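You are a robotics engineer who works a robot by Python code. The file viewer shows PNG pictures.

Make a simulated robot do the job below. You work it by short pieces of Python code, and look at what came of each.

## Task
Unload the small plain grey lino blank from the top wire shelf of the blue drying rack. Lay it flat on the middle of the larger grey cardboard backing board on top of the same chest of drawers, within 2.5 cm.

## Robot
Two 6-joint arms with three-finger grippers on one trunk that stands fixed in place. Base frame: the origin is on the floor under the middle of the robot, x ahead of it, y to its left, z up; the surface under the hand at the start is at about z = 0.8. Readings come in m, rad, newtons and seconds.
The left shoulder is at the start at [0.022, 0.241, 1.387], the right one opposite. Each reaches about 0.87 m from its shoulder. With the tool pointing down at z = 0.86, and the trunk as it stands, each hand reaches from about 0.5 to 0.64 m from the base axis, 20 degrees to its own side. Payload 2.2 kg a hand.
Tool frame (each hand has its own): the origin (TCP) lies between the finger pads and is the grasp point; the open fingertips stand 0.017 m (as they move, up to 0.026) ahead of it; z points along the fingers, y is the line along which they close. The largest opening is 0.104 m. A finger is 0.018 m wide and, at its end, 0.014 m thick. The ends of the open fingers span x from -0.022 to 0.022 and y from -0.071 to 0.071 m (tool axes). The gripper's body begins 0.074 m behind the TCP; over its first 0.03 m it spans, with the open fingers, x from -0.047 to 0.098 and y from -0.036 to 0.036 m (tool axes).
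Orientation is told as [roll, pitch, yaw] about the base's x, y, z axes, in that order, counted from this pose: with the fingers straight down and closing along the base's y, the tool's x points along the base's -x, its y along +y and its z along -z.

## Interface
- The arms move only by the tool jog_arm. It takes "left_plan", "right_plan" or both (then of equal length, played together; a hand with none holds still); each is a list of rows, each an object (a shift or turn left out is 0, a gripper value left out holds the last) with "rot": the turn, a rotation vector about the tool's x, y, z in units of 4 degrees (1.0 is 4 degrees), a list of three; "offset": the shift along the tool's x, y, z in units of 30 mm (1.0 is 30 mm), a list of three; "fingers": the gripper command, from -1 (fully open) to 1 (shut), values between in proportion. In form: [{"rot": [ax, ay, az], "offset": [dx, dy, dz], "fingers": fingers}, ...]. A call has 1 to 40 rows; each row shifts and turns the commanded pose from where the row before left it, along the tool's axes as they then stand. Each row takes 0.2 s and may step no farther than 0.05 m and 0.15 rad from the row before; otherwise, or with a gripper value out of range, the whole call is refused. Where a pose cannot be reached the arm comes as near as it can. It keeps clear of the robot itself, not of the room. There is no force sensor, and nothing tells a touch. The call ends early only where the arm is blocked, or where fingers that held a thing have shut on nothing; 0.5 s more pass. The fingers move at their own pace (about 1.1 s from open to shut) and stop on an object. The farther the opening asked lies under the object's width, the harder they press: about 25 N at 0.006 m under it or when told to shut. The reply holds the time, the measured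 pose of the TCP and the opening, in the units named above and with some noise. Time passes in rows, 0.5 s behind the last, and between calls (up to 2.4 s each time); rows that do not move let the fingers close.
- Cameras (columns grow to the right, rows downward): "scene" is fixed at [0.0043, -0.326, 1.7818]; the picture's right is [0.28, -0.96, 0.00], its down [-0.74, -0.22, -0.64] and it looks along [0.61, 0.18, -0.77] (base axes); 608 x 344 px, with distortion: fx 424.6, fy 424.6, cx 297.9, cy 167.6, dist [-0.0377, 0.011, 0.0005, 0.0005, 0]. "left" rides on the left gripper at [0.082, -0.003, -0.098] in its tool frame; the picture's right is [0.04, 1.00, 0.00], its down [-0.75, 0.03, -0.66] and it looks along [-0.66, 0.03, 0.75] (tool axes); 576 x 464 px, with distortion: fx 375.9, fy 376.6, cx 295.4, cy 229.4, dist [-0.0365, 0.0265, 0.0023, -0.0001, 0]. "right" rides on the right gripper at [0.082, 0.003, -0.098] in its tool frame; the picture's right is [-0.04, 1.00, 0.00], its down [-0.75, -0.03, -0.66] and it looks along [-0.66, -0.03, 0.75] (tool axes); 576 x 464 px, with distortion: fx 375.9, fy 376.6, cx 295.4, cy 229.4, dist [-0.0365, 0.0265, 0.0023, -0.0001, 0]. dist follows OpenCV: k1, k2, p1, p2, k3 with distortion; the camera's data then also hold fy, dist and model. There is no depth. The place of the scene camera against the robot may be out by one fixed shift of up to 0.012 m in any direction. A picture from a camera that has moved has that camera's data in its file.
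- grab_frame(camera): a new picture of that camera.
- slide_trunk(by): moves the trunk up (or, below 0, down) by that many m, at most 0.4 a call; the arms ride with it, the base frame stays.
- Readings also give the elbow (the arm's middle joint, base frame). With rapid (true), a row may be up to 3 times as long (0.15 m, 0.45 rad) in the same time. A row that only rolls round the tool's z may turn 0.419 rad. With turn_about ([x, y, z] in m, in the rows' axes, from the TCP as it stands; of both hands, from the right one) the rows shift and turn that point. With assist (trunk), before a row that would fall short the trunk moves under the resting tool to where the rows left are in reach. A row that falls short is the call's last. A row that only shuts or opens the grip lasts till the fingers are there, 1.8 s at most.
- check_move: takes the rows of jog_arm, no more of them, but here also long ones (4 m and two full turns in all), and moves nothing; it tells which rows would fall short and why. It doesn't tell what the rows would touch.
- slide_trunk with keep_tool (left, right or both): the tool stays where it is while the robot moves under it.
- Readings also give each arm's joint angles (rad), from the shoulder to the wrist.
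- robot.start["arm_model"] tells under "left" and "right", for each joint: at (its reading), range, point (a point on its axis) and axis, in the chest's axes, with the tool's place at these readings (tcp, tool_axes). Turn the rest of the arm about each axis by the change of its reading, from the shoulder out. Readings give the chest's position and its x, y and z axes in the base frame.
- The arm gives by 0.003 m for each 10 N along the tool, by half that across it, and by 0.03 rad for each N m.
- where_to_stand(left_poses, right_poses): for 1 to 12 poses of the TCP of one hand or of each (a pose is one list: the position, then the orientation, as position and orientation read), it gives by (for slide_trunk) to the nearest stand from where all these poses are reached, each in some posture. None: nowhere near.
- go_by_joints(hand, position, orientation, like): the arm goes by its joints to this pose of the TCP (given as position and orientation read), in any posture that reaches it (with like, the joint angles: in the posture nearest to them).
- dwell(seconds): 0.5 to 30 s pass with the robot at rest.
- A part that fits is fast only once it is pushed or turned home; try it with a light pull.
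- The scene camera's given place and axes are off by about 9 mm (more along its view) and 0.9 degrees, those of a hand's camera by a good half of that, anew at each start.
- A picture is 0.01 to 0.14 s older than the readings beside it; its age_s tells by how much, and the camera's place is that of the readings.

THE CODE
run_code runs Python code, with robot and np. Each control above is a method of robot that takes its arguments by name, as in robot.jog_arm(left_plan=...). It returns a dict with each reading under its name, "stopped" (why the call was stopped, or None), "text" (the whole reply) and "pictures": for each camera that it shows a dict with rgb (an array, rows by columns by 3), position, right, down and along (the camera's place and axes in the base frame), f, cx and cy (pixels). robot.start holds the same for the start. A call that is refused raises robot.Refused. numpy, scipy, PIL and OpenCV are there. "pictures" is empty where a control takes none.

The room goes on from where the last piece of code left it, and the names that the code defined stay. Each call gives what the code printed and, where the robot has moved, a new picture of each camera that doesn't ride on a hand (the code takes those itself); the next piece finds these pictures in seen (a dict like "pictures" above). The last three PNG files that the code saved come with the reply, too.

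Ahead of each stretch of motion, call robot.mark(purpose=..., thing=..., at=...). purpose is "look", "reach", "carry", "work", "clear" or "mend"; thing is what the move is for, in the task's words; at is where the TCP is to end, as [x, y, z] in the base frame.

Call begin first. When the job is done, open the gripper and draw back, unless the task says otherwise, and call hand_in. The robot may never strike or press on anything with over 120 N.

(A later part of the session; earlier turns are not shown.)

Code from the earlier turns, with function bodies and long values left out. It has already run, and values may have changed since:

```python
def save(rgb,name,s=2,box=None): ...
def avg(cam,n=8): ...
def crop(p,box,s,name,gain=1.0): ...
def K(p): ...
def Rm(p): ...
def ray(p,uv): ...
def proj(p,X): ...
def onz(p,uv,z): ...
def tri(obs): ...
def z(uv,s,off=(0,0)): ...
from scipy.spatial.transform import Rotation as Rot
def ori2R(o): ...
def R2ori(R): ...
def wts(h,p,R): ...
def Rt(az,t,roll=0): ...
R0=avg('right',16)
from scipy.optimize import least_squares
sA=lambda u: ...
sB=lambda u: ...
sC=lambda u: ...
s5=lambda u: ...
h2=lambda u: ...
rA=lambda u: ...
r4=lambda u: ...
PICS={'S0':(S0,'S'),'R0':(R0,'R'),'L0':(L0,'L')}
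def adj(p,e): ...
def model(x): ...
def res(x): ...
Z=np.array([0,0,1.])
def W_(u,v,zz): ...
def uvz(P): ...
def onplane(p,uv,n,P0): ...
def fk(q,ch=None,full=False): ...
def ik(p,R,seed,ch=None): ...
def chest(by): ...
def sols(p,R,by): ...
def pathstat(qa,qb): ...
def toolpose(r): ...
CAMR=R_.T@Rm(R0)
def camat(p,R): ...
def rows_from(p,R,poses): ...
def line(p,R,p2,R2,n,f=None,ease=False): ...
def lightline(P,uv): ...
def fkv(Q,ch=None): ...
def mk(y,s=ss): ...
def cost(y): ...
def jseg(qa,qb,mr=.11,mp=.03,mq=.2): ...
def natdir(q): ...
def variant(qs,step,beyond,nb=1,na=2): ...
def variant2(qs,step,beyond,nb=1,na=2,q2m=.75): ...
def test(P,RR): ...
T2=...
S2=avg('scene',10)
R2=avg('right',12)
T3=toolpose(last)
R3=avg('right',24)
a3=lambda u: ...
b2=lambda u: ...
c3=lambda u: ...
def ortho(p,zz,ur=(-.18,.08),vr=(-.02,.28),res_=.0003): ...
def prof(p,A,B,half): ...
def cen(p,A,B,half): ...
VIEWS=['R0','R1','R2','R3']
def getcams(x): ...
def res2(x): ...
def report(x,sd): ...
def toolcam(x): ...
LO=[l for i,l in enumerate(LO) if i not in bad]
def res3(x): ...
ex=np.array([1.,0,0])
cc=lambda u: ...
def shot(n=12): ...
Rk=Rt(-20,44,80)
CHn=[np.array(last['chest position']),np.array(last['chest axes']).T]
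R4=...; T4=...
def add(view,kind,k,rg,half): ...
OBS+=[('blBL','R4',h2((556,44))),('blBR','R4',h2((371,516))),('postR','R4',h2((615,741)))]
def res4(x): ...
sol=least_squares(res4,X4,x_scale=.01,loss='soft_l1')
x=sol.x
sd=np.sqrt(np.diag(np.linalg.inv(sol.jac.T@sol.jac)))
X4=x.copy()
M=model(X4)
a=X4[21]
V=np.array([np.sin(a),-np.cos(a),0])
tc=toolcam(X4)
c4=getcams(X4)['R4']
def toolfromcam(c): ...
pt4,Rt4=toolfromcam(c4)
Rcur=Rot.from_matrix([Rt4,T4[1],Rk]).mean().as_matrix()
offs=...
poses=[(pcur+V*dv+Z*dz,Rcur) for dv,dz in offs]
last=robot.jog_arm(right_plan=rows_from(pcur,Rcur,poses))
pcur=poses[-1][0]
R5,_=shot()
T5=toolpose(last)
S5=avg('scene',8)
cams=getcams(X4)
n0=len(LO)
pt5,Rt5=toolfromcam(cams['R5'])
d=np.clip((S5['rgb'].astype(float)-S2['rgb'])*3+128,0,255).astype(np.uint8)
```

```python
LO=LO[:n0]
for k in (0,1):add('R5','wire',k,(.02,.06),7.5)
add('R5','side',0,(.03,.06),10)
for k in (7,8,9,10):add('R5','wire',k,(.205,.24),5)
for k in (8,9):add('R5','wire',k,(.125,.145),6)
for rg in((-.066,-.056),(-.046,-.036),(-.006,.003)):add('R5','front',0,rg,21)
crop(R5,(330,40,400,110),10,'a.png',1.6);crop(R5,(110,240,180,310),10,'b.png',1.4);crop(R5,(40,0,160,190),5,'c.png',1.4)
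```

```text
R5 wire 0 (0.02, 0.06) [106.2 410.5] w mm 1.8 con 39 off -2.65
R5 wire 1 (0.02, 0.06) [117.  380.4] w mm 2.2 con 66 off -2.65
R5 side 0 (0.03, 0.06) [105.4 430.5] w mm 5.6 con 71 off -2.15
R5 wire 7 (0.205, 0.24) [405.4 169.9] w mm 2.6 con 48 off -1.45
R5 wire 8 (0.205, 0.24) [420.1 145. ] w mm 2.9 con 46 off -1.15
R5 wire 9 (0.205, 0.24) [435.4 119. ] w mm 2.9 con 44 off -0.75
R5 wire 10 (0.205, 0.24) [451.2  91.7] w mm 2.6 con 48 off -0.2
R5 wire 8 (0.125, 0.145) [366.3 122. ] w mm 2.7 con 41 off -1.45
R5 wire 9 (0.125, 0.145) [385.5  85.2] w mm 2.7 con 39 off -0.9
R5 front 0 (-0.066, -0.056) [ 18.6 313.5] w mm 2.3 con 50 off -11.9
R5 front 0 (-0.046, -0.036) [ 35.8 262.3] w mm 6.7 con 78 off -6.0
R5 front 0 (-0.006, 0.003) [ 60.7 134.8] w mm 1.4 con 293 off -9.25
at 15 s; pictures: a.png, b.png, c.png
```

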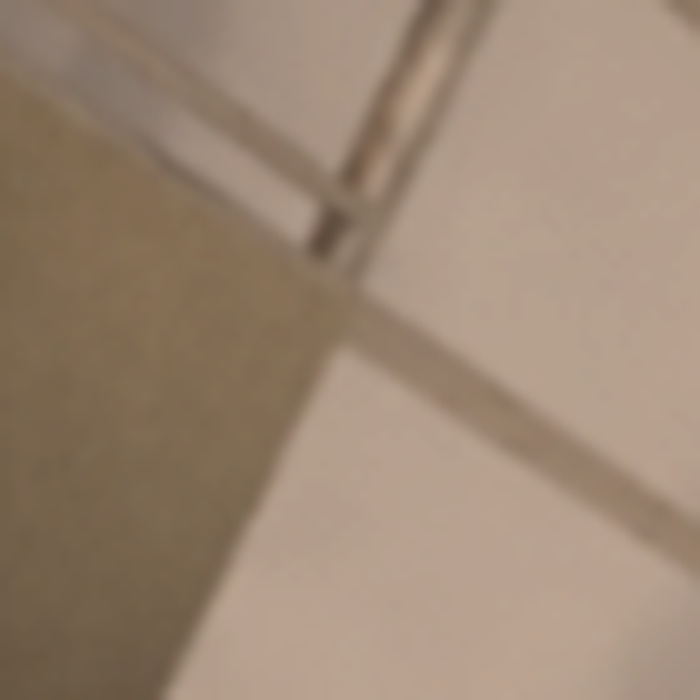

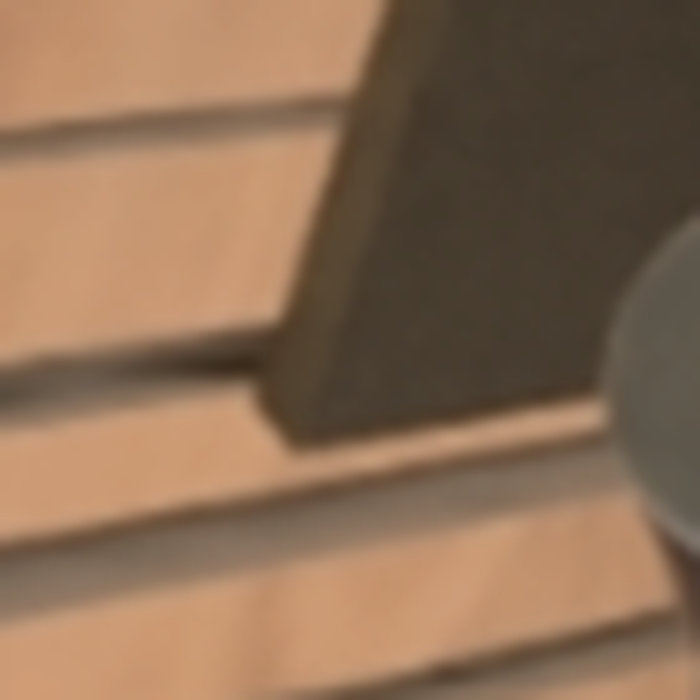

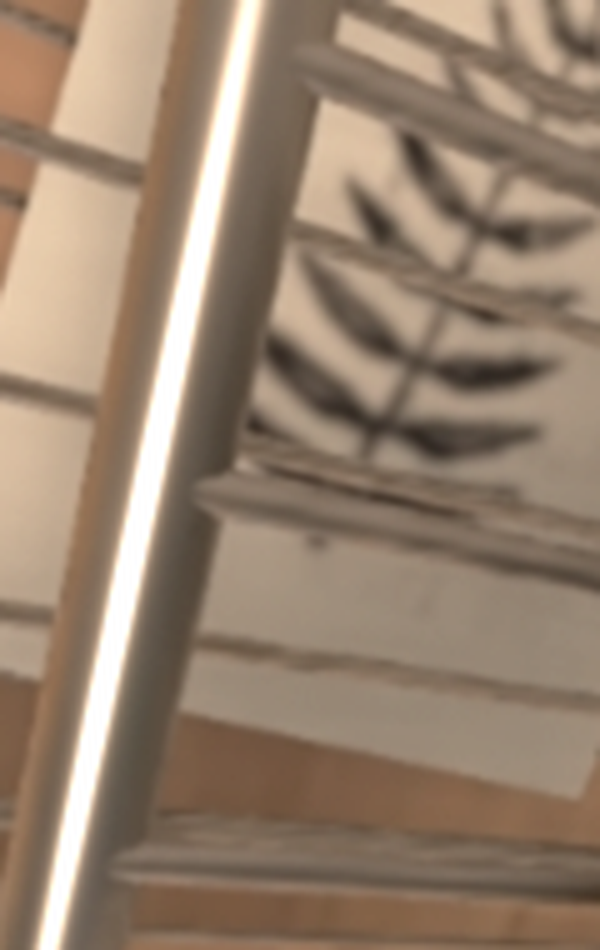

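```python
LO=LO[:-3];c5=lambda u:z(u,5,(40,0))
LO+=[('R5','front',0,(25.,314.9)),('R5','front',0,(36.9,262.5)),('R5','front',0,c5((138,560))),('R5','front',0,c5((226,160))),('R5','blbot',0,z((315,220),10,(110,240))),('R5','blbot',0,h2((392,195)))]
OBS+=[('blBL','R5',z((365,298),10,(330,40))),('blFR','R5',z((298,452),10,(110,240))),('postR','R5',h2((690,723)))]
VIEWS.append('R5')
def res5(x):
    r=res4(x);r[-10:-4]*=.3;r[-16:-10]*=.7;return r
sol=least_squares(res5,np.r_[X4,np.zeros(6)],x_scale=.01,loss='soft_l1');x=sol.x;sd=np.sqrt(np.diag(np.linalg.inv(sol.jac.T@sol.jac)));report(x,sd);X5=x.copy()
print(np.round(sol.fun[2*len(OBS)-6:2*len(OBS)],1),np.round(sol.fun[2*len(OBS)+n0:2*len(OBS)+len(LO)],1))
M=model(X5);a=X5[21];U=np.array([np.cos(a),np.sin(a),0]);V=np.array([np.sin(a),-np.cos(a),0]);O=np.array([X5[19],X5[20],0]);tc=toolcam(X5);cams=getcams(X5)
for k,T in(('R2',T2),('R3',T3),('R4',T4),('R5',T5)):
    p,R=toolfromcam(cams[k]);print(k,uvz(p),uvz(T[0]),'box corner',uvz(p+R@np.array([.009,-.0133,.0243])))
pt5,Rt5=p,R
for uv in [(470,266),(420,272),(385,290),(365,315),(355,360),(320,420),(95,550)]:
    print(uv,[np.round(uvz(pt5+Rt5@onplane(tc,cc(uv),ex,ex*xx)),4).tolist() for xx in(.005,.007,.009)])
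```

```text
37.23614062533245 [-0.0023 -0.0016 -0.001  -0.0039 -0.0052  0.0035] [ 0.0004 -0.0009 -0.0058 -0.0107  0.0028  0.0001] [0.0006 0.0007 0.0016 0.0018 0.0016 0.0016]
[('zt', 0.8026, 0.0015), ('ox', 0.7301, 0.0012), ('oy', -0.1915, 0.0012), ('a', 0.7841, 0.0023), ('W', 0.3014, 0.0016), ('ztop', 1.0385, 0.0011), ('dz', 0.0903, 0.0007), ('Wp', 0.3416, 0.0017), ('vp', 0.2591, 0.0008), ('zp', 1.0703, 0.0012), ('vf', 0.0008, 0.001), ('bu', -0.0013, 0.0008), ('bv', 0.0685, 0.0005), ('bl', 0.0988, 0.0005), ('bw', 0.0736, 0.0003), ('bz', 0.0076, 0.0005), ('ba', -0.0027, 0.0014)]
pitch,wz,w0,th,W2 [ 0.0199  0.0017 -0.0016  0.0034  0.3012] [0.0001 0.0003 0.0008 0.0002 0.0018]
[[ 0.      0.0002 -0.0002 -0.0007  0.0007 -0.0004]
 [-0.0001 -0.0001 -0.0001  0.0003 -0.0004  0.    ]
 [ 0.0002  0.0004 -0.0001 -0.0001  0.0007  0.0007]
 [-0.0003 -0.0005  0.001   0.0005 -0.001   0.0006]
 [-0.0001 -0.0005 -0.0014 -0.0005 -0.     -0.003 ]
 [ 0.0017  0.0008  0.0004 -0.0007 -0.0012  0.0022]]
[-1.4  0.2  2.5 -0.5  0.  -0. ] [-0.2 -0.   0.5  0.1  0.2  0.1  0.2 -0.4 -0.3  0.8  2.6 -0.1  0.6 -1.5
 -2.1]
R2 [0.0051 0.0066 1.2507] [0.0067 0.0072 1.2495] box corner [0.0185 0.0139 1.2258]
R3 [0.0055 0.008  1.1261] [0.0065 0.0078 1.1242] box corner [0.0189 0.0153 1.1012]
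R4 [-0.0103  0.1127  1.0823] [-0.0092  0.1126  1.0833] box corner [-0.0017  0.1158  1.0546]
R5 [-0.0103  0.066   1.0712] [-0.01    0.0653  1.0698] box corner [-0.0016  0.0692  1.0435]
(470, 266) [[0.0001, 0.0795, 1.0438], [0.0009, 0.0765, 1.0461], [0.0018, 0.0736, 1.0483]]
(420, 272) [[-0.0016, 0.0772, 1.0419], [-0.0007, 0.0743, 1.0442], [0.0002, 0.0714, 1.0465]]
(385, 290) [[-0.0033, 0.0746, 1.0418], [-0.0023, 0.0718, 1.0441], [-0.0014, 0.0689, 1.0464]]
(365, 315) [[-0.0047, 0.0721, 1.0432], [-0.0037, 0.0693, 1.0454], [-0.0027, 0.0665, 1.0477]]
(355, 360) [[-0.0063, 0.0685, 1.0467], [-0.0053, 0.0658, 1.0489], [-0.0043, 0.0631, 1.0511]]
(320, 420) [[-0.009, 0.0634, 1.0502], [-0.0079, 0.0608, 1.0523], [-0.0069, 0.0582, 1.0544]]
(95, 550) [[-0.0181, 0.0486, 1.0505], [-0.0168, 0.0464, 1.0526], [-0.0156, 0.0442, 1.0547]]
at 15 s; pictures: none, as the robot has not moved
```

```python
offs=[(.0005,.004,.002),(.002,.015,.003),(.0035,.029,.003),(.005,.040,.0025),(.0055,.045,.0005),(.0055,.046,-.0025),(.0055,.046,-.004)]
poses=[(pcur+U*du+V*dv+Z*dz,Rcur) for du,dv,dz in offs]
robot.mark(purpose='mend',thing='small plain grey lino blank',at=poses[-1][0].tolist())
last=robot.jog_arm(right_plan=rows_from(pcur,Rcur,poses));print(last['stopped'],last['right_joint angles'])
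pcur=poses[-1][0];R6,_=shot();T6=toolpose(last);crop(R6,(0,0,576,464),2,'a.png',1.3);print(uvz(T6[0]),uvz(pcur))
crop(R6,(200,120,380,280),6,'b.png',2.2)
d=np.clip((R6['rgb'].astype(float)-R4['rgb'])*3+128,0,255).astype(np.uint8);save(d,'c.png',3,(140,110,460,440))
```

```text
None [1.204, -0.031, 0.0, 0.688, -0.305, -1.138, 1.803]
[-0.0031  0.1145  1.0642] [-0.0043  0.1138  1.0655]
at 17 s; pictures: scene, a.png, b.png, c.png
```

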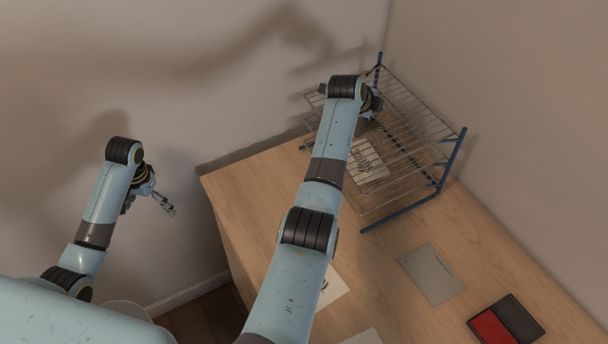

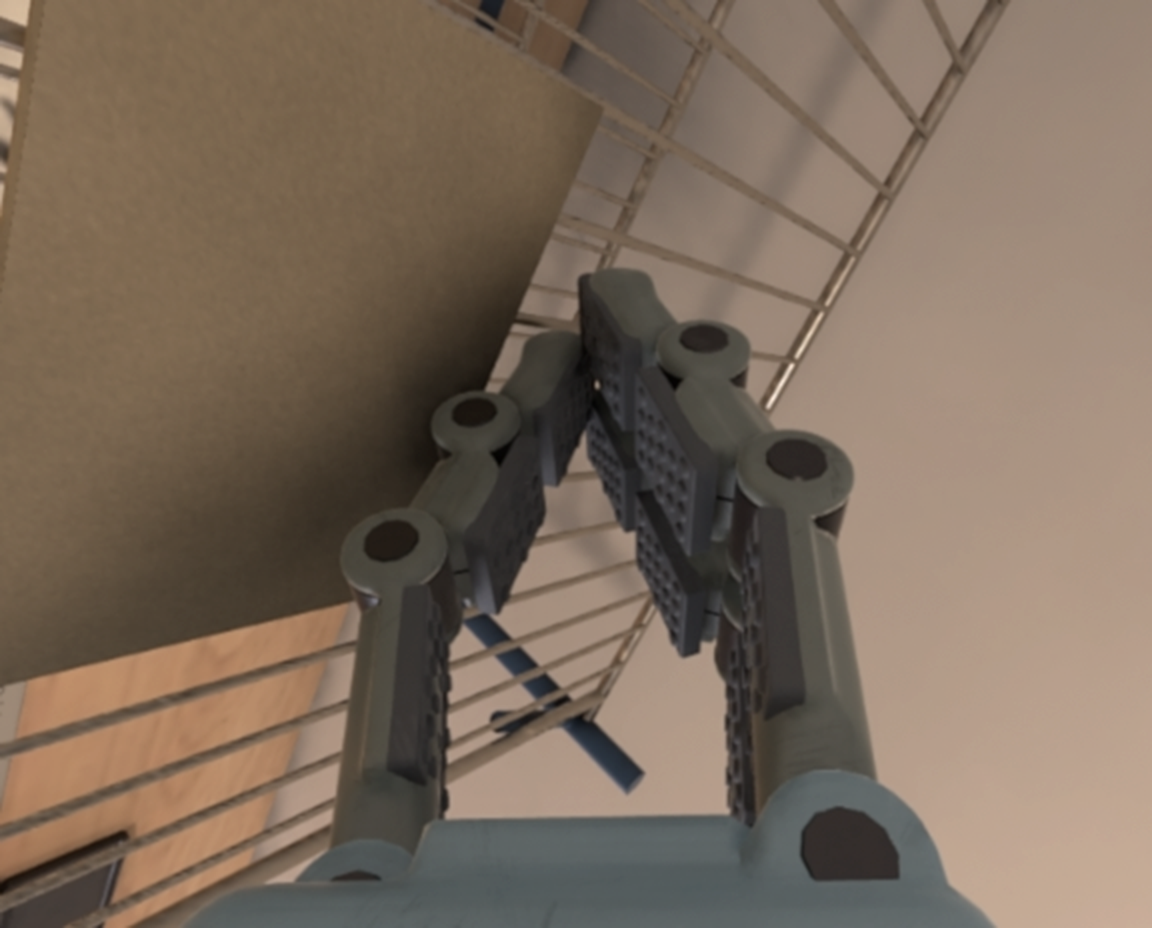

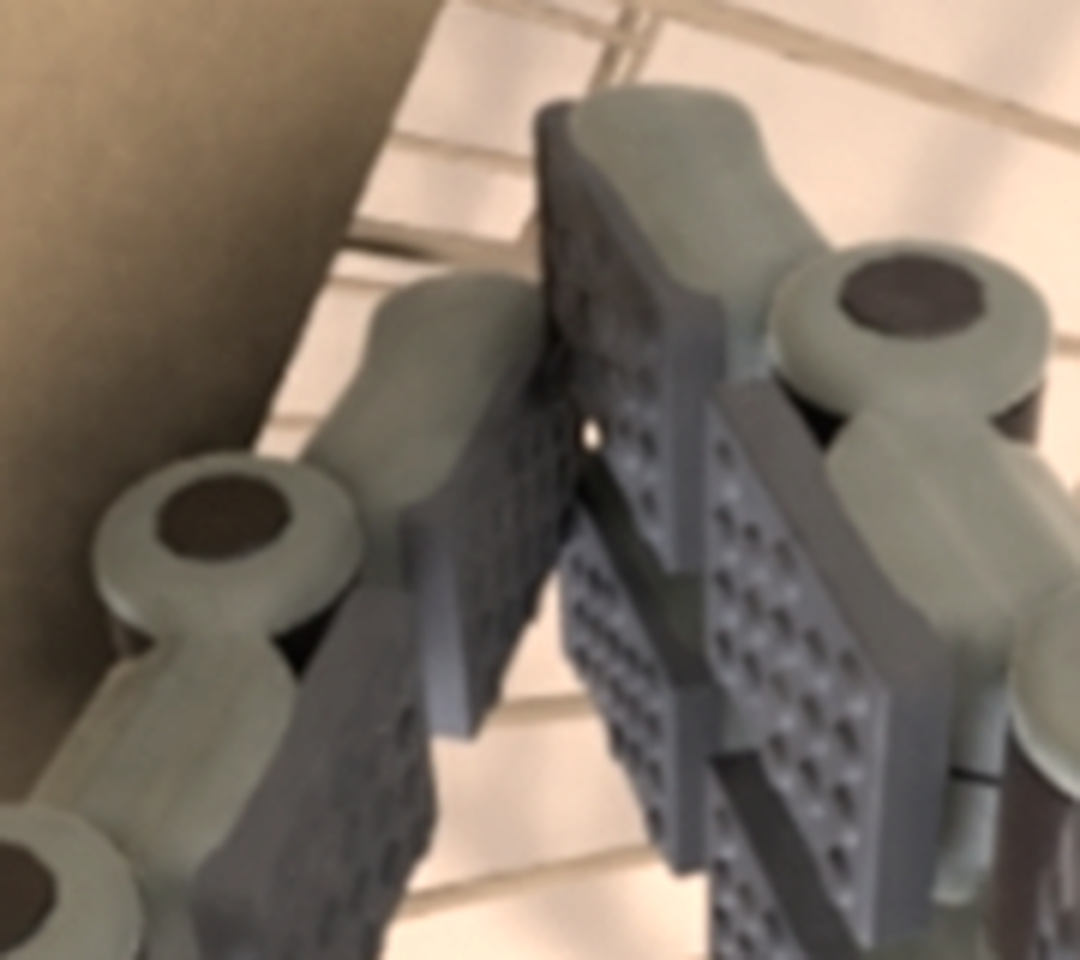

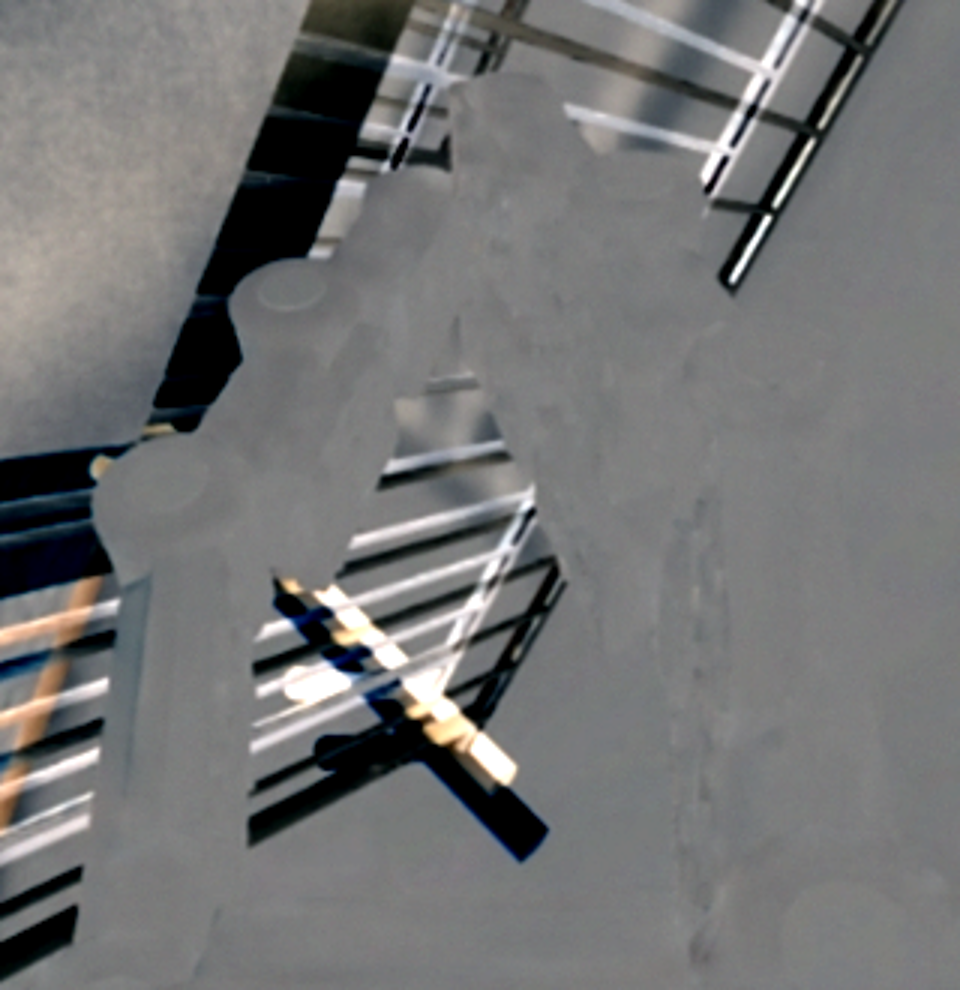

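```python
X3=X5
def locate(name,p,specs,pts=[],extra=[]):
    global LO
    keep=LO;base=adj(p,X5[6:12]);cams[name]=base
    for it in range(2):
        LO=[]
        import io,contextlib
        buf=io.StringIO()
        with contextlib.redirect_stdout(buf):
            for s in specs:add(name,*s)
        L=LO+extra
        def f(e):
            c=adj(base,e);r=[]
            for view,kind,k,uv in L:
                o,d=ray(c,uv);x=X5
                if kind=='wire':P0,D=W_(x[53]+(k-6.5)*x[51],0,x[23]+x[52]),V
                elif kind=='side':P0,D=W_(-x[55]/2,0,x[23]),V
                else:P0,D=W_(0,0,x[23]),U
                n=np.cross(P0-o,D);r.append(d@n/np.linalg.norm(n)*376/.3)
            for P,uv in pts:r+=list((proj(c,P)[0]-uv)/.6)
            return np.r_[r,e[:3]/.002,e[3:]/.004]
        s=least_squares(f,np.zeros(6),x_scale=.001,loss='soft_l1');cams[name]=adj(base,s.x)
    LO=keep;pp,RR_=toolfromcam(cams[name]);print(name,'e',s.x,'res',np.round(s.fun,1),'tcp',uvz(pp));return pp,RR_
far=[('wire',k,(.205,.24),5) for k in(7,8,9,10)]
pt6,Rt6=locate('R6',R6,far+[('wire',k,(.065,.095),7) for k in(2,3)]+[('wire',8,(.14,.17),6),('wire',9,(.15,.18),6),('side',0,(.085,.105),9)],[(M['postR'],h2((636,783))),(M['blBL'],h2((605,103)))])
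print(uvz(pt5))
```

```text
R6 e [ 0.0013  0.0008 -0.0007  0.0023 -0.0002  0.0015] res [-0.2 -0.1  0.1  0.1  0.  -0.1  0.4  0.4 -0.6 -0.1 -0.2  0.7  0.6  0.4
 -0.3  0.6 -0.1  0.4] tcp [-0.0035  0.1137  1.0662]
[-0.0103  0.066   1.0712]
at 17 s; pictures: none, as the robot has not moved
```

```python
poses=[(pcur-V*d,Rcur) for d in (.003,.007,.012,.018,.024,.030,.036,.041,.044)]
robot.mark(purpose='work',thing='small plain grey lino blank',at=poses[-1][0].tolist())
last=robot.jog_arm(right_plan=rows_from(pcur,Rcur,poses));print(last['stopped'],last['right_joint angles'])
pcur=poses[-1][0];R7,_=shot();T7=toolpose(last);crop(R7,(0,0,576,464),2,'a.png',1.3);print(uvz(T7[0]),uvz(pcur))
S7=avg('scene',8);crop(S7,(280,40,490,250),4,'b.png',1.4)
```

```text
None [1.07, -0.089, 0.0, 0.967, -0.342, -1.292, 1.785]
[-0.0037  0.0687  1.0655] [-0.0043  0.0698  1.0655]
at 19 s; pictures: scene, a.png, b.png
```

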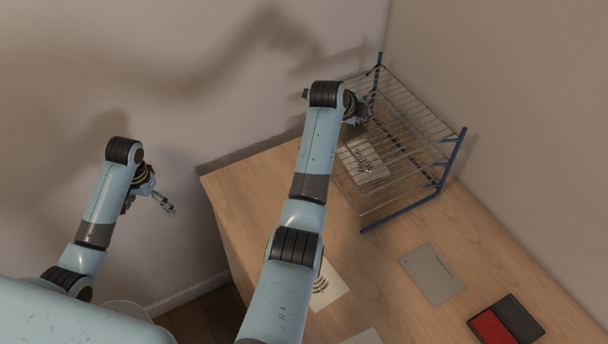

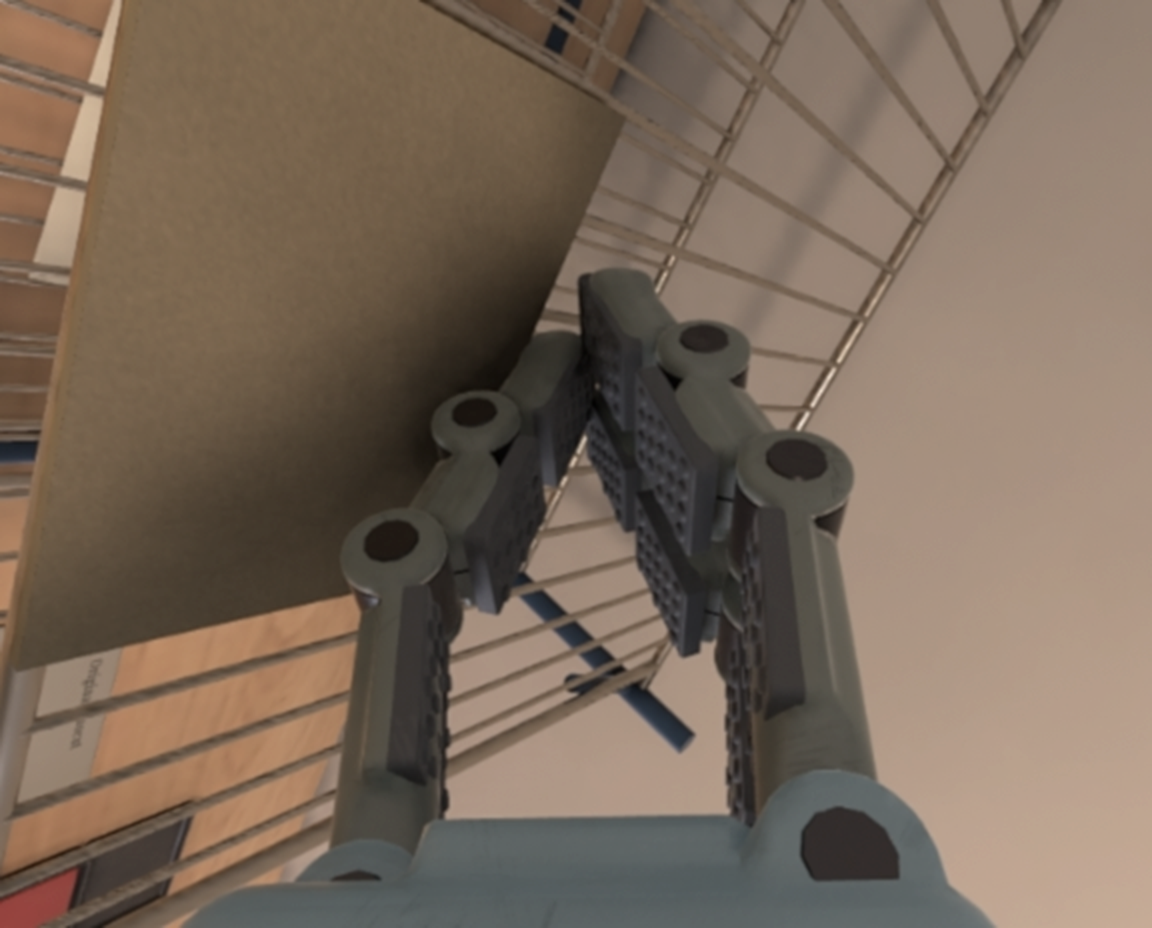

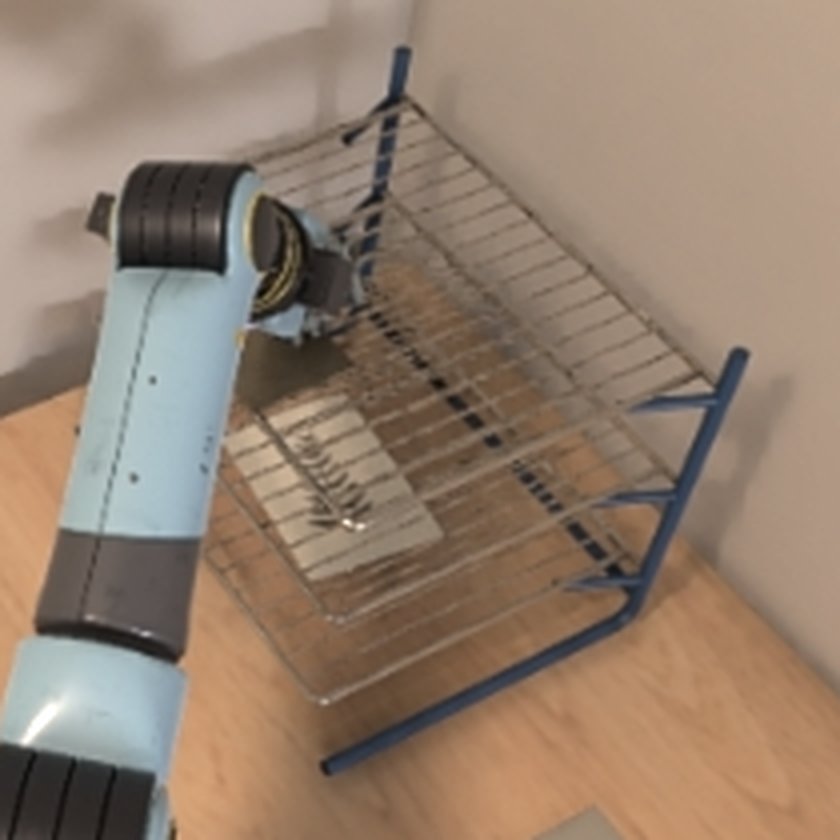

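```python
pt7,Rt7=locate('R7',R7,far+[('wire',k,(.025,.055),7) for k in(2,3)]+[('wire',8,(.12,.15),6),('wire',9,(.13,.16),6),('wire',7,(.13,.16),6),('side',0,(.04,.06),9)],[(M['postR'],h2((687,743)))])
for uv in [(628,115),(16,672),(340,596),(540,318),(140,2),(425,2)]:print(uvz(onz(cams['R7'],h2(uv),1.0455)))
for az in(-15,-20,-25):
  for t in (88,80,72):
    R=Rt(az,t,90);d=R[:,2].copy();d[2]=0;d/=np.linalg.norm(d)
    com=W_(-.001,.009,1.0435);tip=com-d*(.020/(d@V));p=tip-R[:,2]*.020
    print(az,t,uvz(p),[(np.round(q,2).tolist(),round(e,4)) for q,e in (ik(p-d*b,R,[.5,-.2,0,1.5,-1,-.6,2.3],CHn) for b in(0,.035))])
```

```text
R7 e [ 0.0001  0.     -0.0007 -0.0014 -0.0004 -0.0011] res [-0.4 -0.3  0.1  0.8  0.7  0.1 -0.7 -0.2  0.8 -4.4 -0.5 -0.5  0.1  0.
 -0.3 -0.3 -0.1 -0.3] tcp [-0.0044  0.0702  1.0676]
[0.0477 0.0701 1.0455]
[-0.0528 -0.0033  1.0455]
[-0.0521  0.0485  1.0455]
[0.0095 0.0704 1.0455]
[ 0.0345 -0.0041  1.0455]
[0.0472 0.0257 1.0455]
-15 88 [-0.0226 -0.0283  1.0442] [([0.43, -0.28, 0.0, 1.53, -0.91, -0.47, 2.16], 0.0), ([0.33, -0.35, 0.0, 1.66, -0.88, -0.47, 2.06], 0.0)]
-15 80 [-0.0225 -0.028   1.047 ] [([0.47, -0.29, 0.0, 1.58, -0.72, -0.66, 1.96], 0.0), ([0.37, -0.36, 0.0, 1.71, -0.72, -0.67, 1.88], 0.0)]
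-15 72 [-0.0221 -0.0275  1.0497] [([0.52, -0.29, 0.0, 1.59, -0.62, -0.86, 1.86], 0.0), ([0.43, -0.36, 0.0, 1.72, -0.64, -0.87, 1.79], 0.0)]
-20 88 [-0.0188 -0.0291  1.0442] [([0.45, -0.33, 0.0, 1.47, -1.16, -0.52, 2.36], 0.0), ([0.35, -0.4, 0.0, 1.6, -1.16, -0.5, 2.27], 0.0)]
-20 80 [-0.0187 -0.0288  1.047 ] [([0.49, -0.34, 0.0, 1.52, -0.92, -0.69, 2.12], 0.0), ([0.4, -0.4, 0.0, 1.64, -0.92, -0.68, 2.04], 0.0031)]
-20 72 [-0.0184 -0.0282  1.0497] [([0.55, -0.33, 0.0, 1.54, -0.78, -0.87, 1.99], 0.0), ([0.45, -0.4, 0.0, 1.66, -0.8, -0.87, 1.92], 0.0029)]
-25 88 [-0.0152 -0.0298  1.0442] [([0.49, -0.36, 0.0, 1.41, -1.36, -0.59, 2.52], 0.0), ([0.4, -0.4, 0.0, 1.51, -1.35, -0.56, 2.46], 0.0116)]
-25 80 [-0.0151 -0.0295  1.047 ] [([0.52, -0.37, 0.0, 1.45, -1.11, -0.73, 2.27], 0.0), ([0.44, -0.4, 0.0, 1.56, -1.07, -0.7, 2.19], 0.0159)]
-25 72 [-0.0148 -0.0289  1.0497] [([0.58, -0.37, 0.0, 1.47, -0.94, -0.89, 2.13], 0.0), ([0.5, -0.4, 0.0, 1.59, -0.91, -0.89, 2.05], 0.0153)]
at 19 s; pictures: none, as the robot has not moved
```

```python
PIV=np.array([-.0205,-.076])
def thumb_pts(w,side=-1):
    # outline (y,z) closed; rigid turn about pivot
    pts=[(0,.020),(-.006,.0245),(-.012,.024),(-.015,.011),(-.0066,-.003),(-.0143,-.031)]
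    for c in((-.019,-.002),(-.027,-.032)):
        pts+=[(c[0]+.0078*np.cos(t),c[1]+.0078*np.sin(t)) for t in np.linspace(np.pi/2,1.5*np.pi,7)]
    pts=np.array(pts)-PIV;an=np.radians(34.5)*w/.104
    q=np.c_[pts[:,0]*np.cos(an)-pts[:,1]*np.sin(an),pts[:,0]*np.sin(an)+pts[:,1]*np.cos(an)]+PIV
    xs=(-.009,.009) if side<0 else(-.022,.022)
    return np.array([[x_,y_*(-side),z_] for x_ in xs for y_,z_ in q])
fcmd=lambda w:1-2*w/.104
p0=pcur-V*.024;u0=uvz(p0);print(u0)
# knots: u,v,z,az,t,roll,w
Kn=np.array([[u0[0],u0[1],u0[2],-20,44,80,0],[u0[0],u0[1]+.001,u0[2]+.012,-20,45,81,0],[-.012,.018,1.088,-19,54,85,0.0],[-.024,-.025,1.088,-17,64,88,.02],[-.032,-.053,1.072,-16,71,90,.045],[-.032,-.057,1.052,-16,74,90,.045]])
from scipy.interpolate import PchipInterpolator
f=PchipInterpolator([0,2,5,8,11,14],Kn)
arc=[(W_(*k[:3]),Rt(*k[3:6]),k[6]) for k in f(np.arange(1,15))]
q=np.array(last['right_joint angles'])
for p,R,w in arc:
    q,e=ik(p,R,q,CHn);T=uvz(p+thumb_pts(w)@R.T)
    d=np.hypot(np.maximum(0,-.028-T[:,1]),np.maximum(0,np.abs(T[:,2]-1.0435)-.002))
    print(uvz(p),round(w,3),np.round(q,2),round(e,4),'clear',round(d.min(),4))
```

```text
[-0.0043  0.0458  1.0655]
[-0.0043  0.0467  1.0721] 0.0 [ 1.02 -0.12  0.    1.08 -0.37 -1.35  1.77] 0.0 clear 0.0001
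[-0.0043  0.0468  1.0775] 0.0 [ 1.02 -0.13  0.    1.09 -0.38 -1.35  1.78] 0.0 clear 0.0056
[-0.0056  0.0419  1.0822] 0.0 [ 0.99 -0.14  0.    1.15 -0.4  -1.34  1.79] 0.0 clear 0.0107
[-0.0086  0.0306  1.0863] 0.0 [ 0.93 -0.16  0.    1.26 -0.44 -1.32  1.8 ] 0.0 clear 0.0155
[-0.012  0.018  1.088] 0.0 [ 0.86 -0.19  0.    1.35 -0.48 -1.29  1.81] 0.0 clear 0.0181
[-0.0158  0.0043  1.088 ] 0.004 [ 0.79 -0.22  0.    1.45 -0.52 -1.25  1.8 ] 0.0 clear 0.0172
[-0.0202 -0.0114  1.088 ] 0.012 [ 0.72 -0.26  0.    1.53 -0.55 -1.19  1.79] 0.0 clear 0.014
[-0.024 -0.025  1.088] 0.02 [ 0.65 -0.3   0.    1.6  -0.59 -1.14  1.78] 0.0 clear 0.0104
[-0.0275 -0.0368  1.0852] 0.03 [ 0.59 -0.33  0.    1.66 -0.61 -1.07  1.78] 0.0 clear 0.0035
[-0.0306 -0.0472  1.0788] 0.04 [ 0.54 -0.36  0.    1.69 -0.64 -1.    1.79] 0.0 clear 0.0034
[-0.032 -0.053  1.072] 0.045 [ 0.5  -0.37  0.    1.71 -0.66 -0.94  1.8 ] 0.0 clear 0.0097
[-0.032  -0.0551  1.0658] 0.045 [ 0.47 -0.38  0.    1.7  -0.68 -0.9   1.81] 0.0 clear 0.0129
[-0.032  -0.0565  1.0591] 0.045 [ 0.45 -0.38  0.    1.7  -0.69 -0.85  1.83] 0.0 clear 0.0177
[-0.032 -0.057  1.052] 0.045 [ 0.44 -0.38  0.    1.69 -0.7  -0.82  1.84] 0.0 clear 0.0235
at 19 s; pictures: none, as the robot has not moved
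```

```python
ws=[None]*8+[.014,.028,.04,.04,.04,.04]
poses=[(pcur-V*d,Rcur,None) for d in (.004,.010,.016,.021,.0235,.024)]+[(p,R,None if w is None else fcmd(w)) for (p,R,_),w in zip(arc,ws)]
rows=rows_from(pcur,Rcur,poses);t=robot.check_move(right_plan=rows)['text'];print(t)
if t.startswith('every'):
    robot.mark(purpose='work',thing='small plain grey lino blank',at=p0.tolist())
    last=robot.jog_arm(right_plan=rows_from(pcur,Rcur,poses[:4]+poses[5:6]));print(last['stopped'])
    R8,_=shot(4);crop(R8,(0,0,576,464),2,'b.png',1.3)
    robot.mark(purpose='reach',thing='small plain grey lino blank',at=W_(-.016,-.03,1.049).tolist())
    last=robot.jog_arm(right_plan=rows[6:]);print(last['stopped'],last['right_joint angles'],last['right_width'])
    pcur,Rcur=poses[-1][:2];R9,_=shot();T9=toolpose(last);crop(R9,(0,0,576,464),2,'a.png',1.3);print(uvz(T9[0]),uvz(pcur))
```

```text
right hand would fall short: row 14, 15, 16, 17, 18, 19, 20 (row 14: the arm would meet the robot's body; short by 0.015 m and 0.052 rad; no clear posture reaches the last pose from here; it does with the tool turned by [0.192, 0.332, 0.349] rad about the base axes; with assist the robot looks for a place from which the rows are in reach)
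at 19 s; pictures: scene
```

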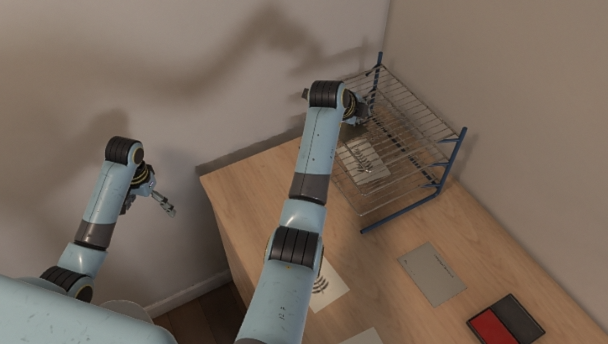

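```python
def pinchpose(az,t=74,lat=0):
    R=Rt(az,t,90);d=R[:,2].copy();d[2]=0;d/=np.linalg.norm(d);sk=np.radians(az+45)
    vtip=-.0028-.003-.009*np.sin(sk)-.003*np.cos(sk)
    com=W_(-.002+lat,.009,1.044);tip=com-d*((.009-vtip)/(d@V));return tip-R[:,2]*.020,R,d
def ok(p,R):
    t=robot.check_move(right_plan=rows_from(pcur,Rcur,line(pcur,Rcur,p,R,6)))['text'];return 'ok' if t.startswith('every') else t[t.find('short by'):][:22]
for az in(-20,-15,-10,-5,0,5,10):
    for lat in(0,-.012):
        p,R,d=pinchpose(az,lat=lat)
        print(az,lat,uvz(p),[(ok(p-d*b,R),round(ik(p-d*b,R,[.5,-.2,0,1.5,-.7,-.8,1.9],CHn)[0][1],2)) for b in(0,.02,.04)])
```

```text
-20 0 [-0.0201 -0.0297  1.0495] [('short by 0.017 m and 0', np.float64(-0.34)), ('short by 0.008 m and 0', np.float64(-0.38)), ('short by 0.016 m and 0', np.float64(-0.4))]
-20 -0.012 [-0.0321 -0.0297  1.0495] [('short by 0.016 m and 0', np.float64(-0.33)), ('short by 0.007 m and 0', np.float64(-0.37)), ('short by 0.017 m and 0', np.float64(-0.4))]
-15 0 [-0.0243 -0.0295  1.0495] [('short by 0.011 m and 0', np.float64(-0.3)), ('short by 0.02 m and 0.', np.float64(-0.33)), ('short by 0.01 m and 0.', np.float64(-0.38))]
-15 -0.012 [-0.0363 -0.0295  1.0495] [('short by 0.009 m and 0', np.float64(-0.28)), ('short by 0.021 m and 0', np.float64(-0.32)), ('short by 0.009 m and 0', np.float64(-0.36))]
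-10 0 [-0.0288 -0.0292  1.0495] [('short by 0.017 m and 0', np.float64(-0.25)), ('short by 0.013 m and 0', np.float64(-0.28)), ('short by 0.023 m and 0', np.float64(-0.31))]
-10 -0.012 [-0.0408 -0.0292  1.0495] [('short by 0.017 m and 0', np.float64(-0.23)), ('short by 0.01 m and 0.', np.float64(-0.26)), ('short by 0.022 m and 0', np.float64(-0.3))]
-5 0 [-0.0336 -0.0286  1.0495] [('ok', np.float64(-0.19)), ('short by 0.018 m and 0', np.float64(-0.21)), ('short by 0.009 m and 0', np.float64(-0.24))]
-5 -0.012 [-0.0456 -0.0286  1.0495] [('ok', np.float64(-0.17)), ('short by 0.013 m and 0', np.float64(-0.19)), ('short by 0.006 m and 0', np.float64(-0.22))]
0 0 [-0.039  -0.0279  1.0495] [('ok', np.float64(-0.13)), ('ok', np.float64(-0.14)), ('ok', np.float64(-0.15))]
0 -0.012 [-0.051  -0.0279  1.0495] [('ok', np.float64(-0.11)), ('ok', np.float64(-0.11)), ('ok', np.float64(-0.12))]
5 0 [-0.045  -0.027   1.0495] [('ok', np.float64(-0.06)), ('ok', np.float64(-0.06)), ('ok', np.float64(-0.06))]
5 -0.012 [-0.057  -0.027   1.0495] [('ok', np.float64(-0.03)), ('ok', np.float64(-0.03)), ('ok', np.float64(-0.03))]
10 0 [-0.052  -0.0259  1.0495] [('ok', np.float64(0.01)), ('ok', np.float64(0.03)), ('ok', np.float64(0.04))]
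10 -0.012 [-0.064  -0.0259  1.0495] [('ok', np.float64(0.04)), ('ok', np.float64(0.06)), ('ok', np.float64(0.08))]
at 19 s; pictures: scene
```

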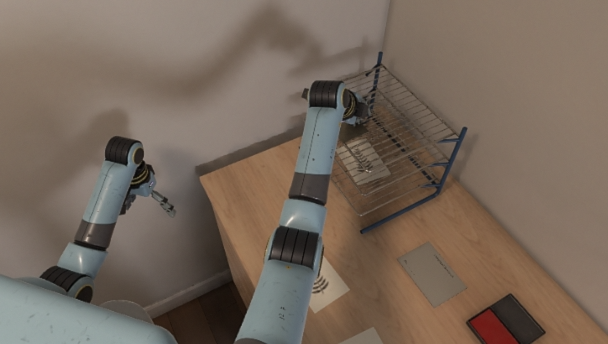

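```python
pp,Rp,dp=pinchpose(0,78,-.008);pre=pp-dp*.04;up=uvz(pre);print(uvz(pp),up)
Kn=np.array([[u0[0],u0[1],u0[2],-20,44,80,0],[u0[0],u0[1]+.001,u0[2]+.012,-19.5,45,81,0],[-.022,.020,1.088,-13,54,85,0.0],[-.050,-.022,1.088,-6,65,88,.0],[up[0]+.003,up[1]+.003,1.073,-1,74,90,.035],[*up,0,78,90,.04]])
f=PchipInterpolator([0,2,5,8,11,13],Kn)
arc=[(W_(*k[:3]),Rt(*k[3:6]),k[6]) for k in f(np.arange(1,14))]
ws=[None]*8+[.014,.028,.04,.04,.04]
q=np.array(last['right_joint angles'])
for (p,R,_),w in zip(arc,ws):
    q,e=ik(p,R,q,CHn);T=uvz(p+np.vstack([thumb_pts(w or 0),thumb_pts(0,1)])@R.T)
    d=np.sqrt(np.maximum(0,-.028-T[:,1])**2+np.maximum(0,-.053-T[:,0])**2+np.maximum(0,np.abs(T[:,2]-1.0435)-.002)**2)
    print(uvz(p),w,np.round(q,2),round(e,4),'clear',round(d.min(),4))
poses=[(pcur-V*d,Rcur,None) for d in (.004,.010,.016,.021,.024)]+[(p,R,None if w is None else fcmd(w)) for (p,R,_),w in zip(arc,ws)]
rows=rows_from(pcur,Rcur,poses+[(pp,Rp)]);print(robot.check_move(right_plan=rows)['text'])
```

```text
[-0.0472 -0.0281  1.0482] [-0.0755 -0.0563  1.0482]
[-0.0043  0.0467  1.0721] None [ 1.02 -0.12  0.    1.08 -0.37 -1.35  1.77] 0.0 clear 0.0001
[-0.0043  0.0468  1.0775] None [ 1.02 -0.12  0.    1.1  -0.37 -1.35  1.77] 0.0 clear 0.0056
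[-0.0073  0.0423  1.0822] None [ 0.98 -0.13  0.    1.17 -0.36 -1.35  1.76] 0.0 clear 0.0107
[-0.0142  0.0318  1.0863] None [ 0.9  -0.13  0.    1.3  -0.35 -1.33  1.72] 0.0 clear 0.0155
[-0.022  0.02   1.088] None [ 0.83 -0.14  0.    1.43 -0.33 -1.3   1.69] 0.0 clear 0.0181
[-0.0306  0.0069  1.088 ] None [ 0.75 -0.15  0.    1.54 -0.31 -1.26  1.66] 0.0 clear 0.019
[-0.0406 -0.0082  1.088 ] None [ 0.66 -0.15  0.    1.66 -0.28 -1.22  1.62] 0.0 clear 0.0186
[-0.05  -0.022  1.088] None [ 0.59 -0.16  0.    1.75 -0.25 -1.17  1.59] 0.0 clear 0.0192
[-0.059  -0.0349  1.0857] 0.014 [ 0.51 -0.16  0.    1.83 -0.21 -1.11  1.56] 0.0 clear 0.0124
[-0.0675 -0.0468  1.0802] 0.028 [ 0.44 -0.16  0.    1.89 -0.16 -1.04  1.54] 0.0 clear 0.0109
[-0.0725 -0.0533  1.073 ] 0.04 [ 0.39 -0.15  0.    1.91 -0.13 -0.97  1.53] 0.0 clear 0.0171
[-0.0746 -0.0555  1.0626] 0.04 [ 0.34 -0.14  0.    1.91 -0.1  -0.89  1.52] 0.0 clear 0.0202
[-0.0755 -0.0563  1.0482] 0.04 [ 0.31 -0.13  0.    1.89 -0.09 -0.8   1.51] 0.0 clear 0.0205
every row is in reach
at 19 s; pictures: scene
```

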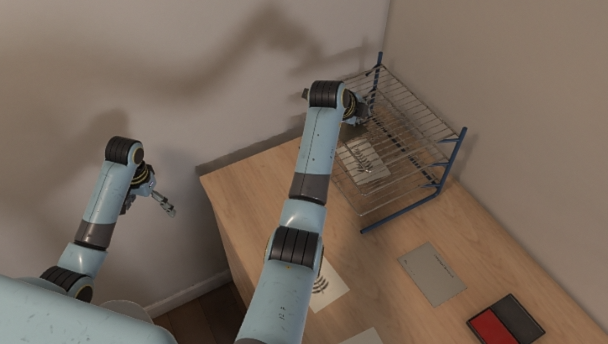

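```python
robot.mark(purpose='work',thing='small plain grey lino blank',at=p0.tolist())
last=robot.jog_arm(right_plan=rows[:5]);print(last['stopped'])
R8,_=shot(4);crop(R8,(0,0,576,464),2,'b.png',1.3)
robot.mark(purpose='reach',thing='small plain grey lino blank',at=pp.tolist())
last=robot.jog_arm(right_plan=rows[5:-1]);print(last['stopped'],last['right_joint angles'],last['right_width'])
pcur,Rcur=poses[-1][:2];R9,_=shot();T9=toolpose(last);crop(R9,(0,0,576,464),2,'a.png',1.3);print(uvz(T9[0]),uvz(pcur))
S9=avg('scene',8);crop(S9,(270,70,410,210),6,'c.png',1.4)
```

```text
None
None [0.302, -0.136, 0.0, 1.895, -0.084, -0.805, 1.515] 0.0405
[-0.076  -0.0571  1.0482] [-0.0755 -0.0563  1.0482]
at 23 s; pictures: scene, b.png, a.png, c.png
```

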